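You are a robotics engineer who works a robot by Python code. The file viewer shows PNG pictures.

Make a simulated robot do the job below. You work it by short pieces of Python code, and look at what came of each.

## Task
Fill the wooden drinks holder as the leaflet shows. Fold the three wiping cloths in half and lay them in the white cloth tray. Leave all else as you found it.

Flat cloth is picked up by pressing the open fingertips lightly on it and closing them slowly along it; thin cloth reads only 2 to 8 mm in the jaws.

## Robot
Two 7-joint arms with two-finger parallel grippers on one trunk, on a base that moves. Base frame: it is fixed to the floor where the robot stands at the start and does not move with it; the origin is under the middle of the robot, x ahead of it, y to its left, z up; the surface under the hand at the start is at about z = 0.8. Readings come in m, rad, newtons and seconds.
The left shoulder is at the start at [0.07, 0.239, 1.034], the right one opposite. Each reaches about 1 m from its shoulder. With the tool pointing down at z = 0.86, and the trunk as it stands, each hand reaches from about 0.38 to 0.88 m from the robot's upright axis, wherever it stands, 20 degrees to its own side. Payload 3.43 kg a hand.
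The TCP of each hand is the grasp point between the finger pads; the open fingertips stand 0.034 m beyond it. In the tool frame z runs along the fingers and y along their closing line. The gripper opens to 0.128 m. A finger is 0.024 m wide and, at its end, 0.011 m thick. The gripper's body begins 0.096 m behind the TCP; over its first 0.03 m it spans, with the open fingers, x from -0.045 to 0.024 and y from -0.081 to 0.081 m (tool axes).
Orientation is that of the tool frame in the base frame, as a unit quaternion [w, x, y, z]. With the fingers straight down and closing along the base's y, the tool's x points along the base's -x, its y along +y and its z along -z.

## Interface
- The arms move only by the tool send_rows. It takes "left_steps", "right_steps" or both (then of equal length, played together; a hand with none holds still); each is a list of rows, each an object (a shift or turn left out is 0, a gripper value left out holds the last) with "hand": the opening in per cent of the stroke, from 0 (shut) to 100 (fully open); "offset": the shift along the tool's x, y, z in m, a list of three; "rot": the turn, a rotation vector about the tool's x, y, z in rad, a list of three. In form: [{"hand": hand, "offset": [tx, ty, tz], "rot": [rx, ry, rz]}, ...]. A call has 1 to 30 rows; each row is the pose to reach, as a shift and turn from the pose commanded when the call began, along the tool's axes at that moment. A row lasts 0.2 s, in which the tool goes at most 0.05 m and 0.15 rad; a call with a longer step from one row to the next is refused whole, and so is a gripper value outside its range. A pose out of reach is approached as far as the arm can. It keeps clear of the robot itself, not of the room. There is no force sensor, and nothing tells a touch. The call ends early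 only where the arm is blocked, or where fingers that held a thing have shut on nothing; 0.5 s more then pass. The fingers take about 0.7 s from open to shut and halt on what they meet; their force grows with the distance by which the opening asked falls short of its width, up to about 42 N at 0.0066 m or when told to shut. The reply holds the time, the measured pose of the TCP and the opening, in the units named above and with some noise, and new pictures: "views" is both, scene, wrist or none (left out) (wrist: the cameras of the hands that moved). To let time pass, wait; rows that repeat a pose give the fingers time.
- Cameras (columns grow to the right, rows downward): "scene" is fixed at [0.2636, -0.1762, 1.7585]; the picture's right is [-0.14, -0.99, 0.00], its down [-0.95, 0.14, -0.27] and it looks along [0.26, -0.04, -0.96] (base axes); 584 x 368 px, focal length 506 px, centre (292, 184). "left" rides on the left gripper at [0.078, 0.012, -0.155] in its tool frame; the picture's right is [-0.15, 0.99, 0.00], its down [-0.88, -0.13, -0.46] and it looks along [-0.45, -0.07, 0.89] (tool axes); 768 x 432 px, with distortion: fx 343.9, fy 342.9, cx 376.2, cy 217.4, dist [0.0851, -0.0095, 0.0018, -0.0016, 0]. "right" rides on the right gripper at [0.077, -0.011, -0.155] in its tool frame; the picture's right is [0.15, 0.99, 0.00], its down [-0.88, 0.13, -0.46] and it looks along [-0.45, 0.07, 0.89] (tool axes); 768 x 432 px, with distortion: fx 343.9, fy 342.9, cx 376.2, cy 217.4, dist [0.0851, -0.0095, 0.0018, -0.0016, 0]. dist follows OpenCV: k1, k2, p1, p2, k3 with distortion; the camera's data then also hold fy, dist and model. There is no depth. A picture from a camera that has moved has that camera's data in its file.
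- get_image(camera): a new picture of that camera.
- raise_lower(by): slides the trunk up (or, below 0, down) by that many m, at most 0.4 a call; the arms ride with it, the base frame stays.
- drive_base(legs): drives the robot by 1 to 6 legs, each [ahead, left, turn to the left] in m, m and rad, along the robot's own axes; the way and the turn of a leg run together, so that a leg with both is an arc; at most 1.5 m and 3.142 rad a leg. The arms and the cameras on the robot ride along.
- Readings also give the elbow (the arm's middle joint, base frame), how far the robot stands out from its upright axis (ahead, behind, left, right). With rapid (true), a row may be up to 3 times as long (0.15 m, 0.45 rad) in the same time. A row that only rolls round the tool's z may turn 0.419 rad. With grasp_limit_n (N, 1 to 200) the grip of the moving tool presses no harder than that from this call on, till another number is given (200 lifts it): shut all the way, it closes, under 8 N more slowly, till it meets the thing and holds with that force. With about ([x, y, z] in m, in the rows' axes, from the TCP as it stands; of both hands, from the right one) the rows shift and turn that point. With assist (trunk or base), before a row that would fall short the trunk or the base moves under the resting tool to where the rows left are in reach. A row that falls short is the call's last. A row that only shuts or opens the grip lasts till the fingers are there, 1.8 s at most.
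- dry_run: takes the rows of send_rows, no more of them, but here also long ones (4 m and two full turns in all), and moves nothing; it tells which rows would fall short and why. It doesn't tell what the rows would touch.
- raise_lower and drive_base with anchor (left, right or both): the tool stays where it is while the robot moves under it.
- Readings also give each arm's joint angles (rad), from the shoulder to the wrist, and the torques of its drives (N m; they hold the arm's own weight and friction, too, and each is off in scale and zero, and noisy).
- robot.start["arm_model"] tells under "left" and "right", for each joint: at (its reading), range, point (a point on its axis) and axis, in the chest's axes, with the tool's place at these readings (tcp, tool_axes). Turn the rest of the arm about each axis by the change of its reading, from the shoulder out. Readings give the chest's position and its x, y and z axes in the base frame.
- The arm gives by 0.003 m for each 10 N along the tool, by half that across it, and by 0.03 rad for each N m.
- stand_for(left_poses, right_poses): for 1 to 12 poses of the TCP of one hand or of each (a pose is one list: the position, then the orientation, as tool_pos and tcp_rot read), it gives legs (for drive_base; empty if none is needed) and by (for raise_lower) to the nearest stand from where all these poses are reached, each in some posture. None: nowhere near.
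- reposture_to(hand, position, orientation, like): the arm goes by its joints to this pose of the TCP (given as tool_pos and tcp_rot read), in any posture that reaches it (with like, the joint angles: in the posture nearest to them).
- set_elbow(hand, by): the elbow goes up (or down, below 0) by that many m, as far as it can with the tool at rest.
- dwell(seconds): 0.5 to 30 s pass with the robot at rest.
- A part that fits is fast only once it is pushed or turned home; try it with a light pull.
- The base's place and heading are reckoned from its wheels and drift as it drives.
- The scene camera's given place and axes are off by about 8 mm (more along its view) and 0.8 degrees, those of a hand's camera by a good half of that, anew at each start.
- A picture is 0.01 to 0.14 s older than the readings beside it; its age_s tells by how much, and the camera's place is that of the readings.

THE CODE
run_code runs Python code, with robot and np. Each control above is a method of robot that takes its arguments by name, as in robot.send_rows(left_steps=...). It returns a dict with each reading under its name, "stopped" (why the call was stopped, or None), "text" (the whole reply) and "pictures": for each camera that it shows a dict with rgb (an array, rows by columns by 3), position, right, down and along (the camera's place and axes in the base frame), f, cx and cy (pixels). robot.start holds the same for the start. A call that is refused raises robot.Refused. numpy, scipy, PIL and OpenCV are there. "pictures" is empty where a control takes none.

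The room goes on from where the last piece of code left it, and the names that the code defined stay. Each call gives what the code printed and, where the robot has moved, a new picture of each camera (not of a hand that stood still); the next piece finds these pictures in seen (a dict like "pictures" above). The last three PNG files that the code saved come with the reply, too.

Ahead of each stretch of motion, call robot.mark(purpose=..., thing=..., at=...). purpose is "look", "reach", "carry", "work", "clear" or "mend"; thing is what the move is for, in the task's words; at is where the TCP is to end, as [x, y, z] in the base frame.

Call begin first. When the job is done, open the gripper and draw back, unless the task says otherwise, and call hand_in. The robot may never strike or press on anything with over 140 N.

Request:
begin()

```text
The code runs in /workdir/runs/start0.
time: 0.0
left_tool_pos: [0.7088, 0.1108, 0.9674]
left_tcp_rot: [0.0, 0.0, 1.0, 0.001]
left_width: 0.128
left_joint angles: [1.855, 0.332, -1.607, 1.204, 1.801, -1.717, 0.883]
left_joint torques: [36.54, 1.01, 6.32, -2.26, -0.11, 0.0, -0.03]
left_elbow: [0.469, 0.348, 1.149]
right_tool_pos: [0.3911, -0.3467, 0.9445]
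right_tcp_rot: [0.0, 0.0, 1.0, 0.001]
right_width: 0.128
right_joint angles: [2.094, 1.234, -1.67, 2.347, -1.171, 1.728, -2.004]
right_joint torques: [9.91, -7.13, 7.64, -2.04, 0.04, 0.09, -0.18]
right_elbow: [0.221, -0.633, 1.117]
trunk travel left (down, up): [-0.514, 0.426]
robot x, y, heading: [0.0006, 0.0005, 0.003]
stands out: [0.76, 0.3, 0.42, 0.71]
chest position: [0.004, -0.0013, 1.0331]
chest axes: [[1.0, 0.0, -0.0039], [0.0, 1.0, 0.0012], [0.0039, -0.0012, 1.0]]
at 0 s; pictures: scene, right, left
```

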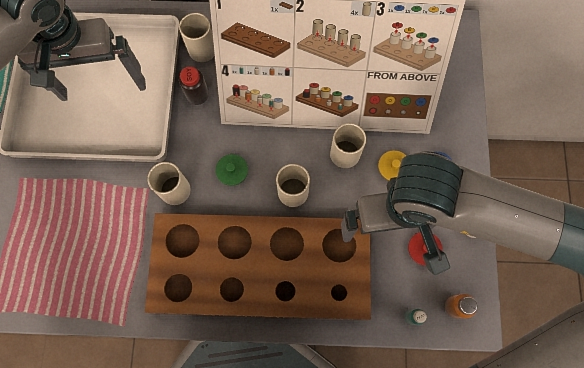

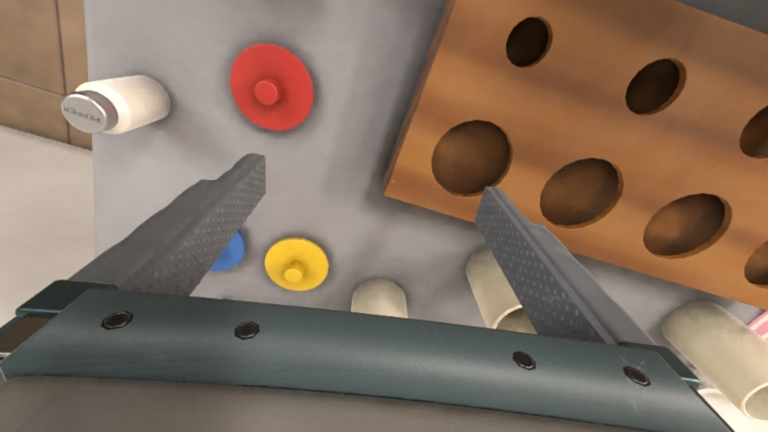

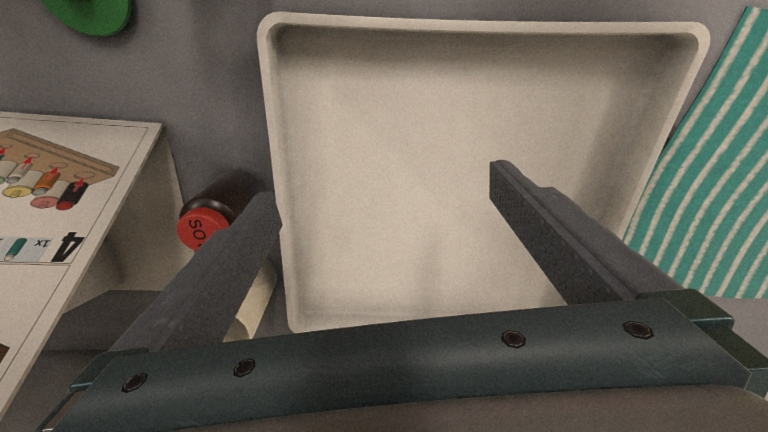

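```python
from PIL import Image
import cv2, json
st=robot.start
print(st.keys())
for k,v in st['pictures'].items():
    print(k,{a:(b if a!='rgb' else b.shape) for a,b in v.items()})
print(st['arm_model'])
def save(rgb,name,box=None,s=3):
    im=Image.fromarray(np.asarray(rgb).astype(np.uint8))
    if box: im=im.crop(box)
    im=im.resize((int(im.width*s),int(im.height*s)),Image.BICUBIC)
    im.save(name)
sc=st['pictures']['scene']['rgb']
save(sc,'a.png',(200,0,480,140),6)
save(sc,'b.png',None,3)
```

```text
dict_keys(['stopped', 'text', 'time', 'left_tool_pos', 'left_tcp_rot', 'left_width', 'left_joint angles', 'left_joint torques', 'left_elbow', 'right_tool_pos', 'right_tcp_rot', 'right_width', 'right_joint angles', 'right_joint torques', 'right_elbow', 'trunk travel left (down, up)', 'robot x, y, heading', 'stands out', 'chest position', 'chest axes', 'pictures', 'arm_model'])
scene {'position': array([ 0.2636, -0.1762,  1.7585]), 'right': array([-0.1425, -0.9898,  0.    ]), 'down': array([-0.9541,  0.1374, -0.2663]), 'along': array([ 0.2635, -0.0379, -0.9639]), 'f': 505.5, 'cx': 292.0, 'cy': 184.0, 'age_s': 0.047, 'rgb': (368, 584, 3)}
right {'position': array([ 0.315 , -0.3579,  1.1008]), 'right': array([-0.1453,  0.9894,  0.0027]), 'down': array([0.8818, 0.1282, 0.4539]), 'along': array([ 0.4488,  0.0684, -0.891 ]), 'f': 343.9, 'cx': 376.2, 'cy': 217.4, 'fy': 342.9, 'dist': array([ 0.0851, -0.0095,  0.0018, -0.0016,  0.    ]), 'model': 'radial', 'age_s': 0.017, 'rgb': (432, 768, 3)}
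left {'position': array([0.632 , 0.1221, 1.1221]), 'right': array([0.1469, 0.9892, 0.0021]), 'down': array([ 0.8816, -0.1319,  0.4532]), 'along': array([ 0.4485, -0.0647, -0.8915]), 'f': 343.9, 'cx': 376.2, 'cy': 217.4, 'fy': 342.9, 'dist': array([ 0.0851, -0.0095,  0.0018, -0.0016,  0.    ]), 'model': 'radial', 'age_s': 0.036, 'rgb': (432, 768, 3)}
{'left': {'at': [1.85581, 0.33231, -1.60797, 1.20358, 1.80083, -1.71688, 0.88366], 'range': [[-1.15192, 2.96706], [-0.40143, 2.56563], [-2.56563, 2.56563], [0.03491, 2.51327], [-2.86234, 2.86234], [-2.00713, 2.00713], [-3.00197, 3.00197]], 'point': [[0.066, 0.1645, 0.0004], [0.066, 0.2407, 0.0003], [0.1824, 0.2827, 0.0349], [0.4647, 0.3497, 0.1175], [0.556, 0.2884, 0.1413], [0.6995, 0.1135, 0.1758], [0.6999, 0.1134, 0.1208]], 'axis': [[0.0, -1.0, 0.0012], [-0.285, 0.0012, 0.9585], [-0.9061, -0.3265, -0.269], [0.2732, 0.034, -0.9614], [-0.6268, 0.7644, -0.1511], [-0.7728, -0.6347, -0.0048], [-0.0072, 0.0012, 1.0]], 'slides': [False, False, False, False, False, False, False], 'tcp': [0.7012, 0.1132, -0.0602], 'tool_axes': [[-1.0, -0.0004, -0.0072], [-0.0004, 1.0, -0.0012], [0.0072, -0.0012, -1.0]]}, 'right': {'at': [2.09457, 1.23342, -1.66958, 2.34782, -1.17059, 1.72788, -2.00311], 'range': [[-1.15192, 2.96706], [-0.40143, 2.56563], [-2.56563, 2.56563], [0.03491, 2.51327], [-2.86234, 2.86234], [-2.00713, 2.00713], [-3.00197, 3.00197]], 'point': [[0.066, -0.162, 0.0008], [0.066, -0.2382, 0.0009], [0.1027, -0.3594, 0.0225], [0.2166, -0.6316, 0.0854], [0.2875, -0.5494, 0.1153], [0.3821, -0.3441, 0.1515], [0.3825, -0.3442, 0.0965]], 'axis': [[0.0, -1.0, 0.0012], [0.5035, -0.001, -0.864], [0.286, -0.9434, 0.1678], [-0.4207, 0.0337, 0.9066], [0.4132, 0.8967, 0.1584], [-0.9077, 0.4195, -0.007], [0.0071, -0.0012, -1.0]], 'slides': [False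, False, False, False, False, False, False], 'tcp': [0.3838, -0.3444, -0.0845], 'tool_axes': [[-1.0, 0.0006, -0.0071], [0.0006, 1.0, -0.0012], [0.0071, -0.0012, -1.0]]}}
at 0 s; pictures: a.png, b.png
```

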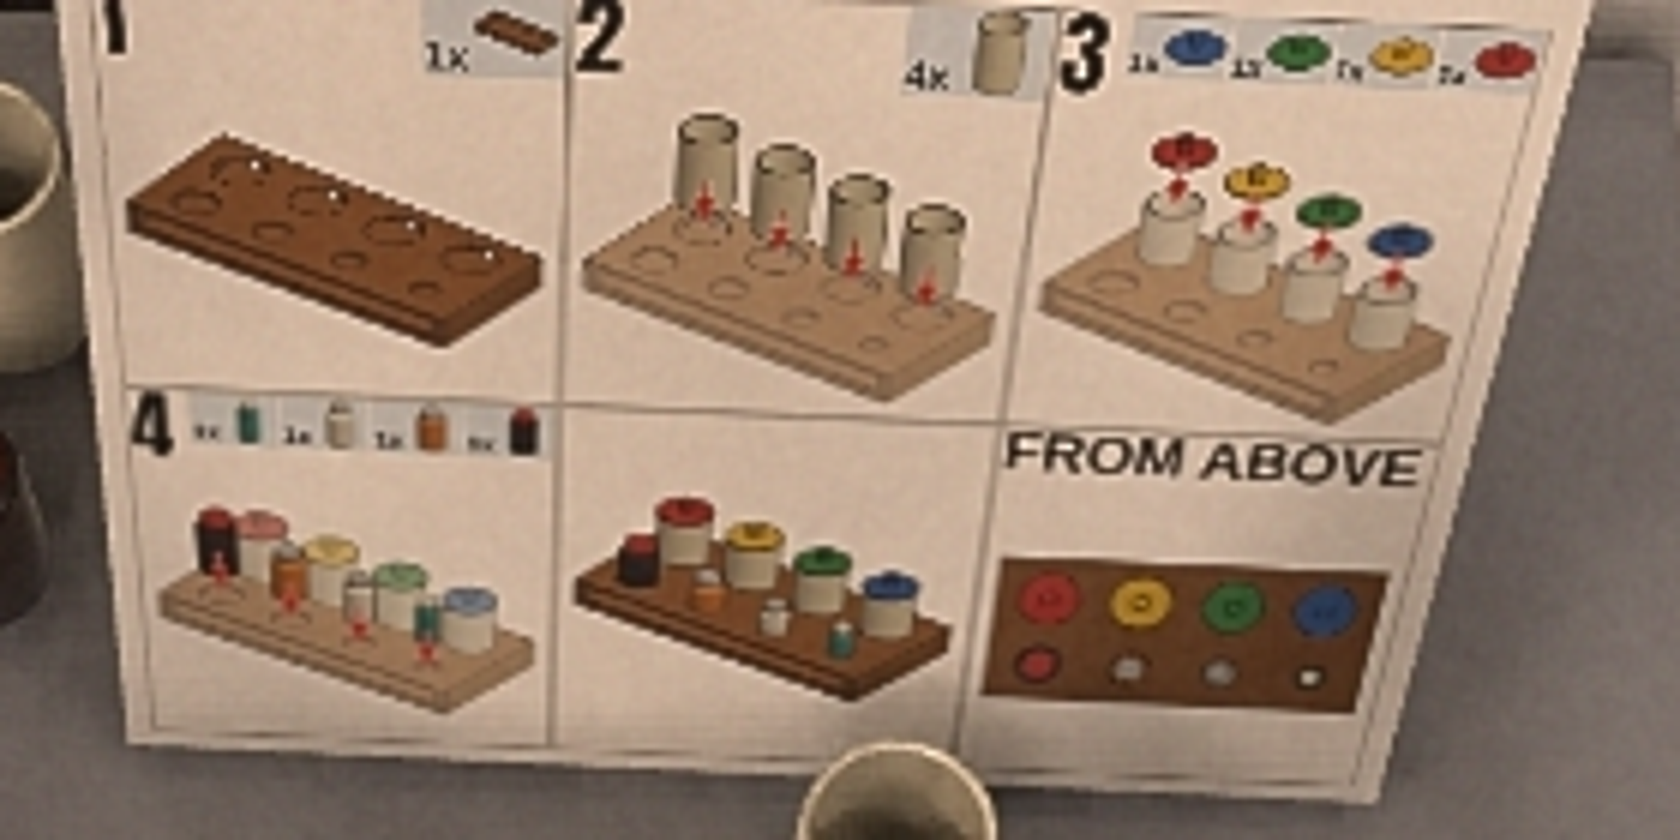

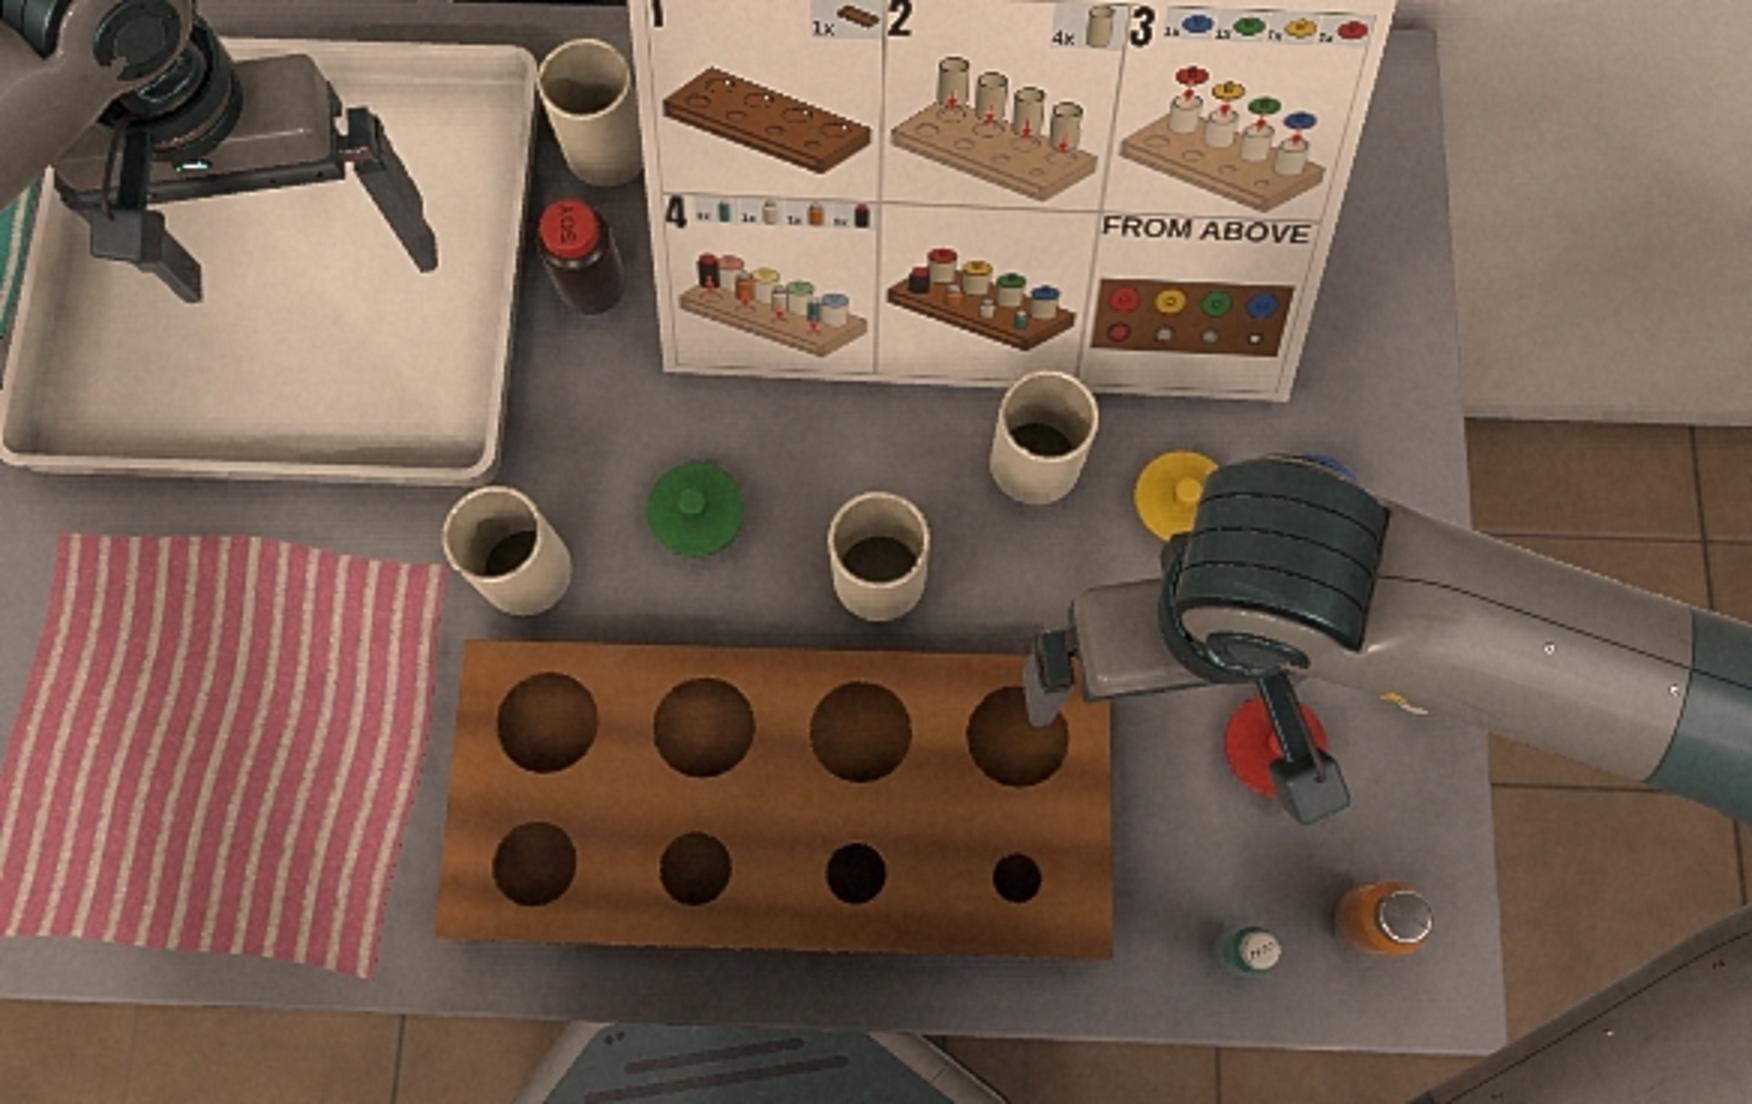

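```python
from scipy.spatial.transform import Rotation as Rot
from scipy.optimize import least_squares
def avg(cam,n=6):
    ps=[robot.get_image(camera=cam)['pictures'][cam] for i in range(n)]
    p=dict(ps[-1]); p['rgb']=np.mean([np.asarray(q['rgb'],float) for q in ps],0)
    return p
def Kd(p):
    K=np.array([[p['f'],0,p['cx']],[0,p.get('fy',p['f']),p['cy']],[0,0,1.]])
    return K,np.array(p.get('dist',np.zeros(5)),float)
def Rc(p): return np.array([p['right'],p['down'],p['along']],float)
def ray(p,uv):
    K,d=Kd(p); uv=np.array(uv,float).reshape(-1,1,2)
    n=cv2.undistortPoints(uv,K,d).reshape(-1,2)
    r=np.c_[n,np.ones(len(n))]@Rc(p)
    return r/np.linalg.norm(r,axis=1,keepdims=True)
def bp(p,uv,z):
    r=ray(p,uv); o=np.array(p['position']); t=(z-o[2])/r[:,2]
    X=o+r*t[:,None]
    return X[0] if np.ndim(uv)==1 else X
def pj(p,X):
    K,d=Kd(p); X1=np.array(X,float).reshape(-1,3)
    c=(X1-np.array(p['position']))@Rc(p).T
    uv=cv2.projectPoints(c,np.zeros(3),np.zeros(3),K,d)[0].reshape(-1,2)
    return uv[0] if np.ndim(X)==1 else uv
def tri(*obs):
    A=np.zeros((3,3));b=np.zeros(3)
    for p,uv in obs:
        r=ray(p,uv)[0];M=np.eye(3)-np.outer(r,r);A+=M;b+=M@np.array(p['position'])
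    X=np.linalg.solve(A,b)
    return X,[np.round(pj(p,X)-np.array(uv),1) for p,uv in obs]
np.set_printoptions(precision=4,suppress=True,linewidth=160)
S0=avg('scene',10);R0=avg('right',8);L0=avg('left',8)
print(S0['position'],S0['along'],R0['position'],R0['along'])
save(S0['rgb'],'a.png',None,3)
save(R0['rgb'],'b.png',None,2)
save(L0['rgb'],'c.png',None,2)
```

```text
[ 0.2636 -0.1762  1.7585] [ 0.2635 -0.0379 -0.9639] [ 0.315  -0.3579  1.1008] [ 0.4488  0.0684 -0.891 ]
at 0 s; pictures: a.png, b.png, c.png
```

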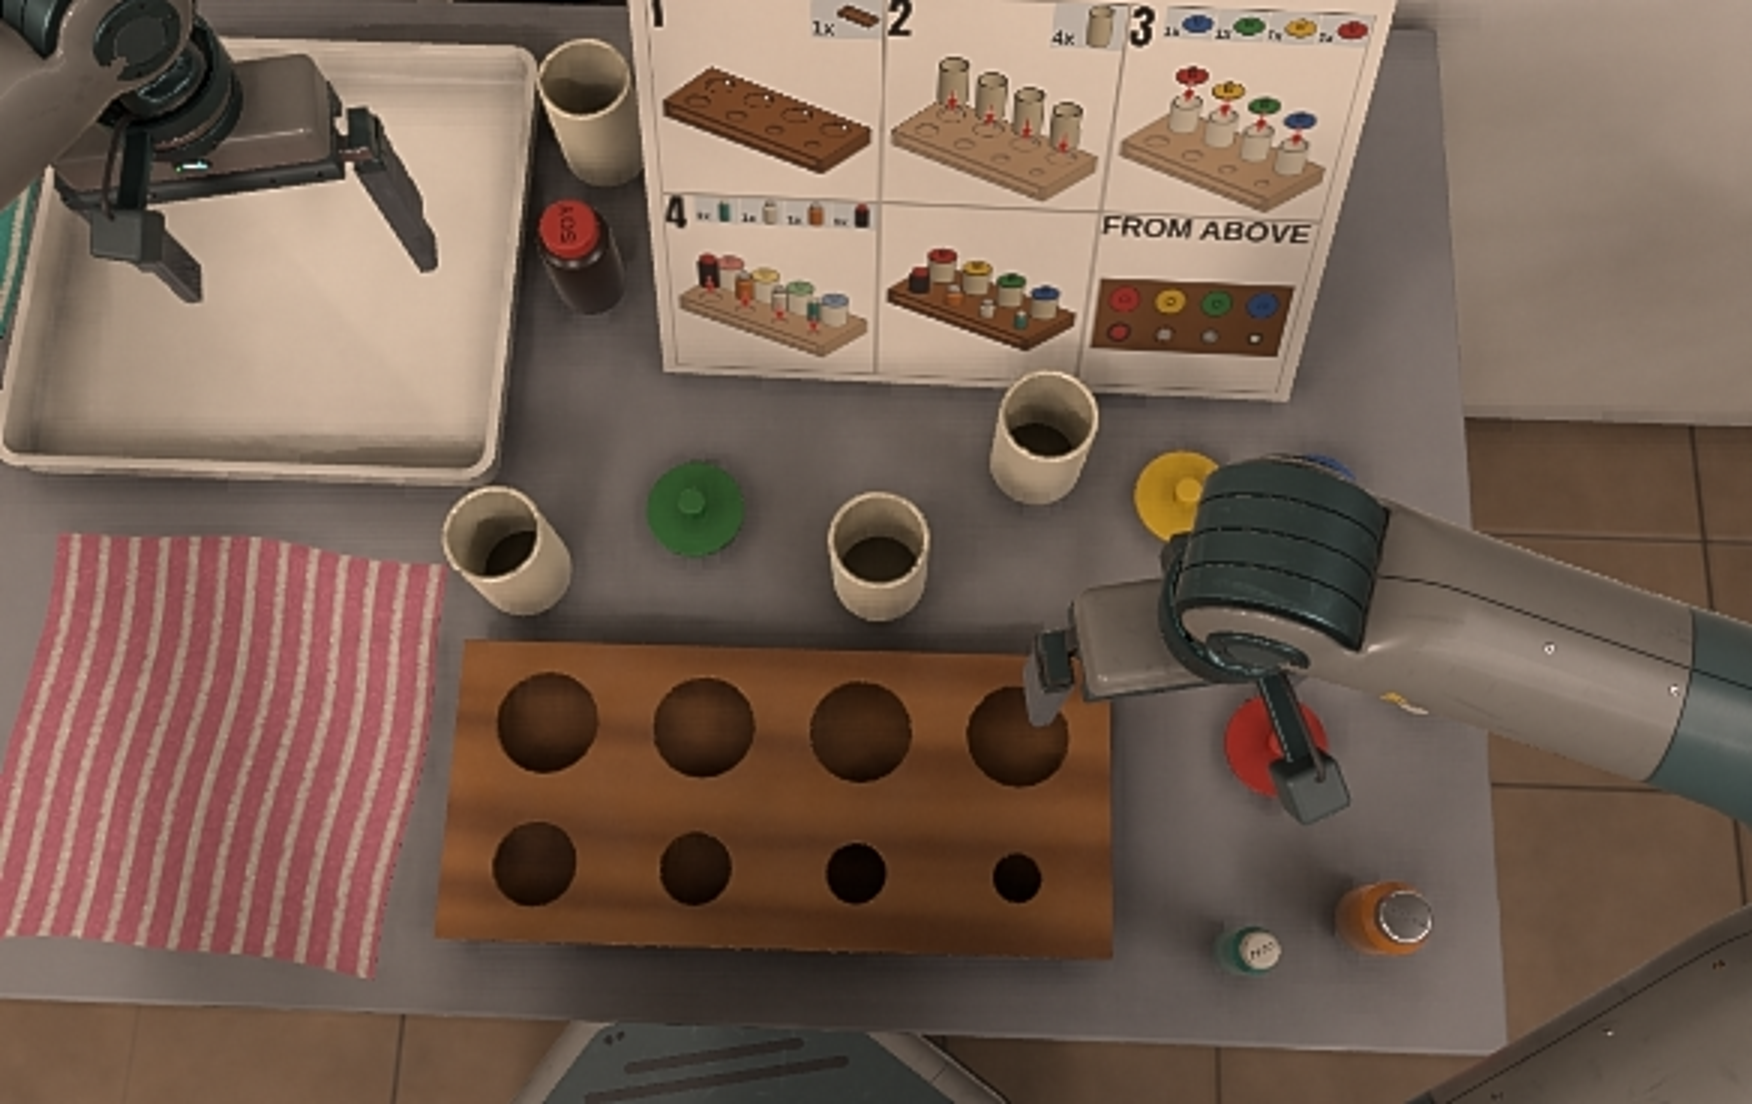

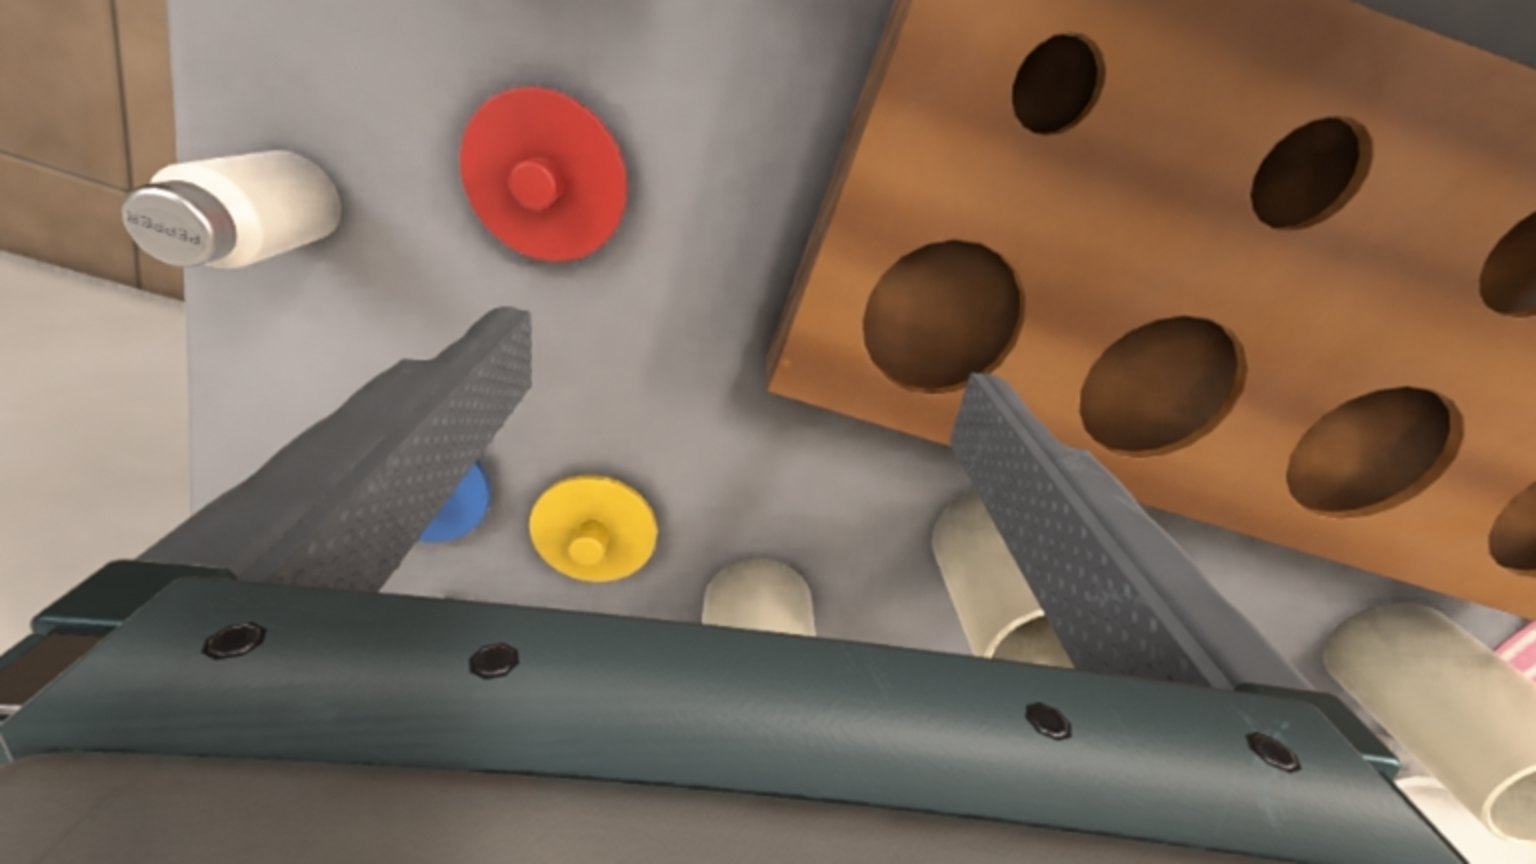

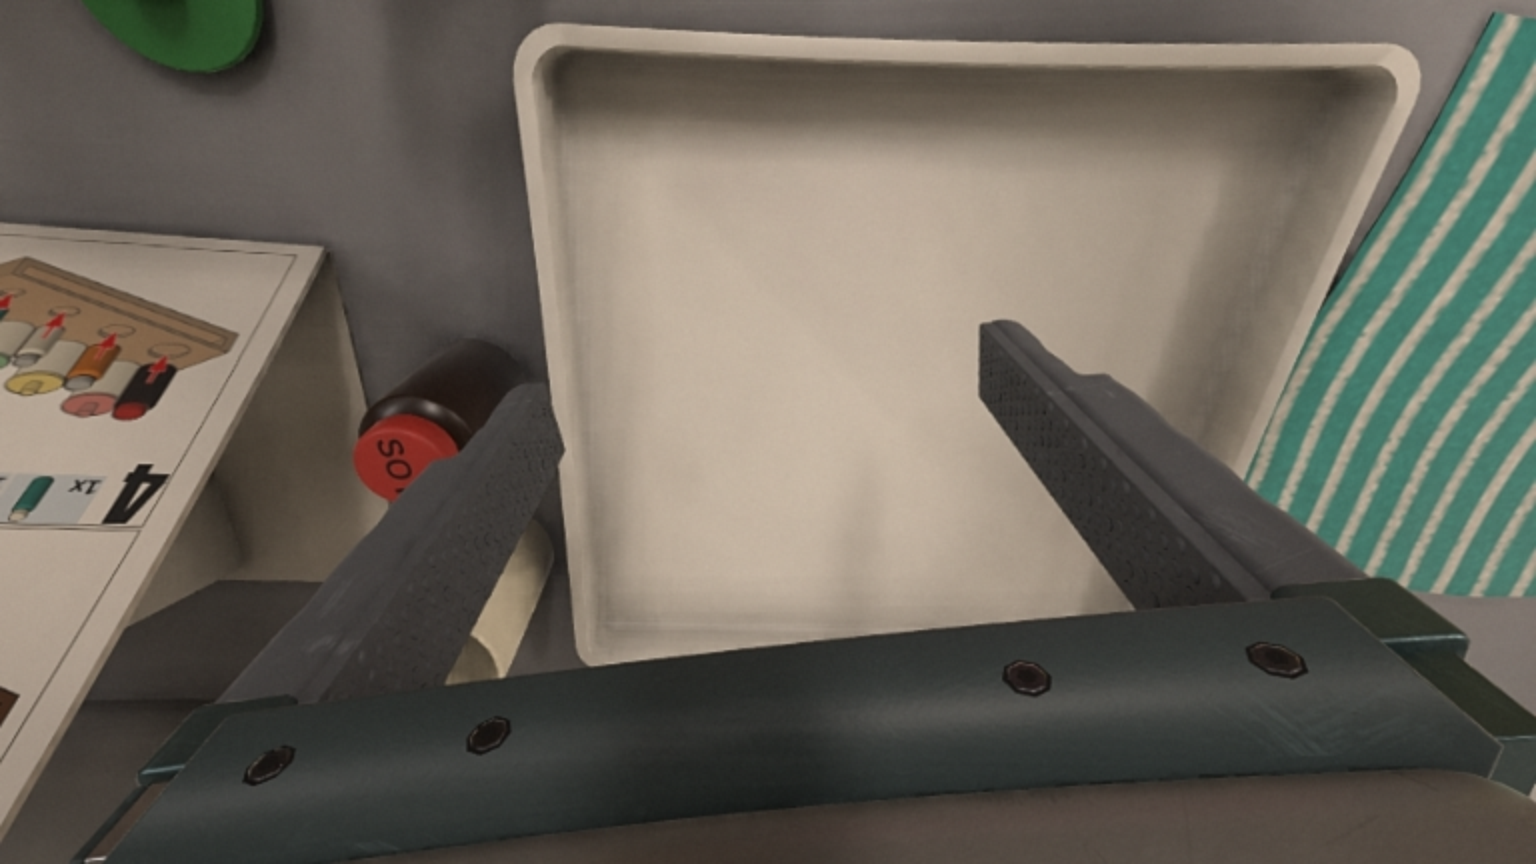

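```python
def s3(u,v,s=3,o=(0,0)): return ((u+.5)/s-.5+o[0],(v+.5)/s-.5+o[1])
def s2(u,v): return s3(u,v,2)
for n,a,b in [('B4',(1018,736),(944,316)),('B3',(861,731),(1162,385)),('B2',(704,727),(1375,452)),('F4',(1017,878),(1058,83)),('F3',(857,873),(1311,172)),('yk',(1188,490),(587,549))]:
    print(n,tri((S0,s3(*a)),(R0,s2(*b))))
print('soy',tri((S0,s3(570,228)),(L0,s2(405,462))))
print('leaflet corner',tri((S0,s3(664,372)),(L0,s2(326,247))))
print('tray corner',tri((S0,s3(492,478)),(L0,s2(528,35))))
for n,uv in [('cupA',(492,530)),('cupB',(879,540)),('cupC',(1048,414)),('cupD',(584,76))]:
    print(n,[bp(S0,s3(*uv),z) for z in (0.88,0.9)])
for n,uv in [('tbl',(1505,1053)),('tbl',(0,997)),('tbl',(1436,32)),('pink',(58,534)),('pink',(445,566)),('pink',(374,977)),('pink',(0,935)),('green',(696,510)),('yellow',(1183,497)),('red',(1276,745)),('tray',(492,478)),('tray',(0,462)),('tray',(535,45)),('leaf',(664,372)),('leaf',(1288,402))]:
    print(n,bp(S0,s3(*uv),0.8))
```

```text
B4 (array([ 0.3829, -0.278 ,  0.8561]), [array([-0.2,  1.8]), array([-2.1,  4.1])])
B3 (array([ 0.4002, -0.1858,  0.8496]), [array([-0.2,  1.8]), array([-2.3,  3.7])])
B2 (array([ 0.4169, -0.0924,  0.8472]), [array([-0.2,  1.6]), array([-2.3,  3.1])])
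F4 (array([ 0.3037, -0.2643,  0.8582]), [array([0. , 0.2]), array([-0.1,  0.6])])
F3 (array([ 0.3194, -0.1726,  0.8519]), [array([0.1, 0.7]), array([-0.7,  1.8])])
yk (array([ 0.5317, -0.4134,  0.8216]), [array([-2.6,  1. ]), array([-5.4,  1.1])])
soy (array([ 0.7545, -0.0446,  0.8613]), [array([0. , 0.3]), array([0. , 0.6])])
leaflet corner (array([ 0.6764, -0.0868,  0.7841]), [array([-0.3,  1.2]), array([-0.4,  2.7])])
tray corner (array([0.6086, 0.0346, 0.8028]), [array([-1.5,  2. ]), array([-2.8,  5.8])])
cupA [array([0.5511, 0.0172, 0.88  ]), array([0.5446, 0.0128, 0.9   ])]
cupB [array([ 0.5116, -0.2131,  0.88  ]), array([ 0.506 , -0.2123,  0.9   ])]
cupC [array([ 0.5767, -0.3278,  0.88  ]), array([ 0.5696, -0.3243,  0.9   ])]
cupD [array([ 0.8536, -0.0663,  0.88  ]), array([ 0.8402, -0.0688,  0.9   ])]
tbl [ 0.1633 -0.543   0.8   ]
tbl [0.3248 0.3525 0.8   ]
tbl [ 0.8555 -0.6706  0.8   ]
pink [0.6153 0.3177 0.8   ]
pink [0.5572 0.0671 0.8   ]
pink [0.3042 0.1273 0.8   ]
pink [0.3618 0.3529 0.8   ]
green [ 0.5719 -0.0997  0.8   ]
yellow [ 0.5348 -0.42    0.8   ]
red [ 0.3647 -0.4461  0.8   ]
tray [0.6133 0.0321 0.8   ]
tray [0.6713 0.3559 0.8   ]
tray [ 0.9378 -0.0236  0.8   ]
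leaf [ 0.6722 -0.0891  0.8   ]
leaf [ 0.5907 -0.5032  0.8   ]
at 0 s; pictures: none, as the robot has not moved
```

```python
def qR(q): return Rot.from_quat([q[1],q[2],q[3],q[0]]).as_matrix()
def Rq(R):
    q=Rot.from_matrix(R).as_quat(); return [q[3],q[0],q[1],q[2]]
rd=robot.get_image(camera='scene')
print(rd['text'])
from PIL import ImageDraw
def crop(p,box,s,pts=(),name=None,gain=1.0,grid=0,gamma=1.0):
    a=np.clip(255*(np.clip(np.asarray(p['rgb'],float),0,255)/255)**gamma*gain,0,255).astype(np.uint8)
    im=Image.fromarray(a).crop(box)
    im=im.resize((int(im.width*s),int(im.height*s)),Image.BICUBIC)
    d=ImageDraw.Draw(im)
    if grid:
        for u in range((box[0]//grid+1)*grid,box[2],grid):
            x=(u-box[0]+.5)*s-.5; d.line([(x,0),(x,8)],fill=(255,255,0)); d.text((x+2,8),str(u),fill=(255,255,0))
        for v in range((box[1]//grid+1)*grid,box[3],grid):
            y=(v-box[1]+.5)*s-.5; d.line([(0,y),(8,y)],fill=(255,255,0)); d.text((10,y-5),str(v),fill=(255,255,0))
    for pt in pts:
        x=(pt[0]-box[0]+.5)*s-.5;y=(pt[1]-box[1]+.5)*s-.5
        d.ellipse([x-1.5,y-1.5,x+1.5,y+1.5],fill=(0,255,255))
    if name: im.save(name)
    return im
def tips(h,r,w=None):
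    P=np.array(r[h+'_tool_pos']);R=qR(r[h+'_tcp_rot']); w=r[h+'_width'] if w is None else w
    return np.array([P+R@np.array([x,s*y,0.034]) for s in(-1,1) for y in (w/2,w/2+0.011) for x in (-.012,.012)])
def hcat(ims,name):
    W=sum(i.width for i in ims);H=max(i.height for i in ims)
    o=Image.new('RGB',(W,H));x=0
    for i in ims: o.paste(i,(x,0));x+=i.width
    o.save(name);return o
print(pj(R0,tips('right',st)));print(pj(L0,tips('left',st)));print(pj(S0,tips('left',st)),pj(S0,tips('right',st)))
hcat([crop(R0,(220,135,290,225),10,pj(R0,tips('right',st)),grid=10),crop(R0,(460,165,530,255),10,pj(R0,tips('right',st)),grid=10)],'a.png')
hcat([crop(L0,(230,165,300,255),10,pj(L0,tips('left',st)),grid=10,gamma=.7),crop(L0,(470,140,540,230),10,pj(L0,tips('left',st)),grid=10,gamma=.7)],'b.png')
hcat([crop(S0,(40,60,160,120),9,pj(S0,tips('left',st)),grid=10),crop(S0,(325,195,385,255),9,pj(S0,tips('right',st)),grid=10)],'c.png')
```

```text
taken
[[265.5348 191.3485]
 [265.3959 152.1811]
 [246.2419 188.784 ]
 [244.97   149.1756]
 [474.9604 219.0885]
 [486.3244 183.2283]
 [492.4116 221.3915]
 [504.7394 185.6923]]
[[275.6318 221.7232]
 [263.992  185.7439]
 [257.9824 224.0766]
 [245.3541 188.2488]
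 [486.0071 193.5871]
 [485.9986 154.4296]
 [505.2641 191.0039]
 [506.3864 151.4176]]
[[132.7143  80.4959]
 [133.515   92.6147]
 [138.8533  79.7076]
 [139.6966  91.8149]
 [ 60.8404  89.7253]
 [ 61.1384 101.9781]
 [ 54.6259  90.5233]
 [ 54.88   102.7878]] [[416.2512 219.4599]
 [419.1859 233.2308]
 [422.5612 218.5606]
 [425.541  232.3179]
 [342.351  229.9914]
 [344.7546 243.923 ]
 [335.9592 230.9023]
 [338.3166 244.8478]]
at 0 s; pictures: a.png, b.png, c.png
```

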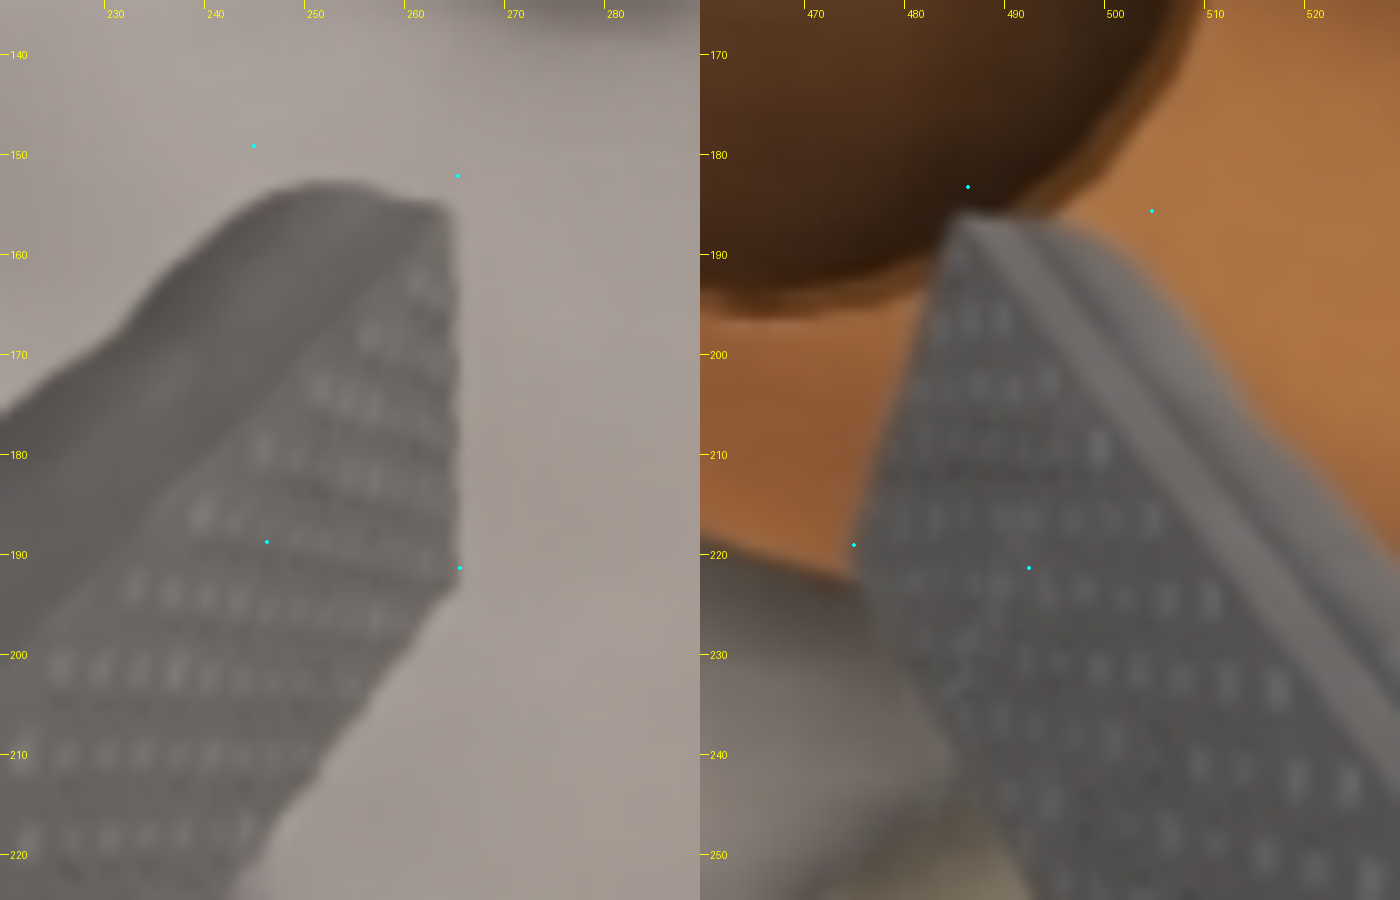

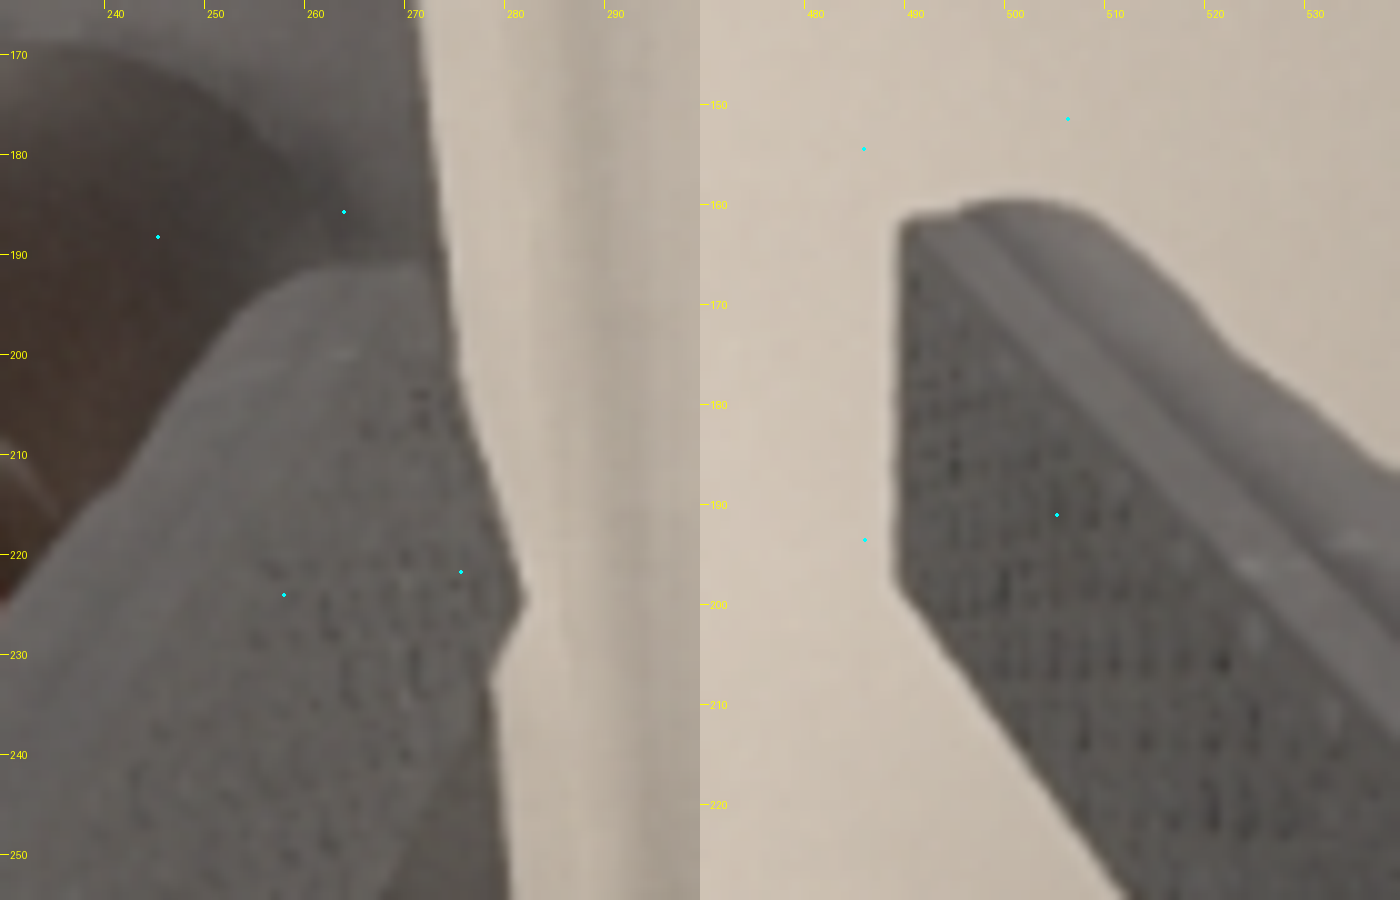

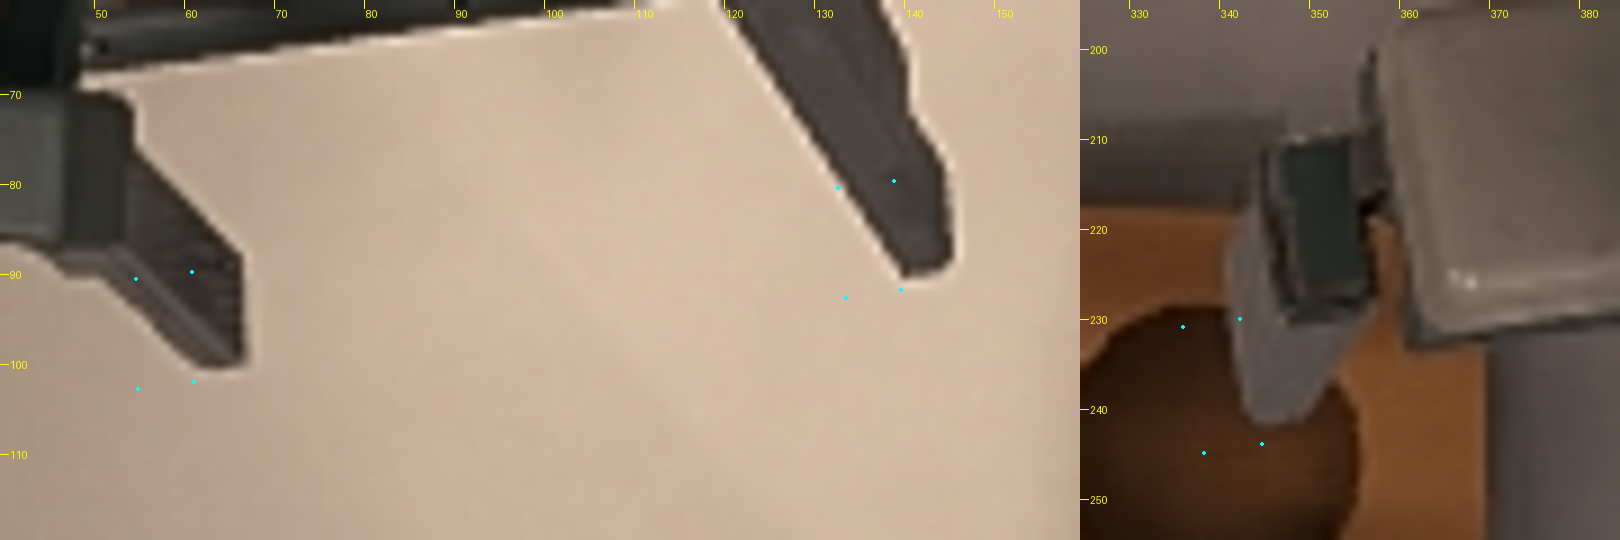

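```python
crop(R0,(420,0,768,280),5,name='a.png',gamma=.65,grid=20)
crop(S0,(140,195,380,330),7,name='b.png',gamma=.6,grid=20)
crop(S0,(140,110,420,215),6,name='c.png',gamma=.8,grid=20)
```

```text
at 0 s; pictures: a.png, b.png, c.png
```

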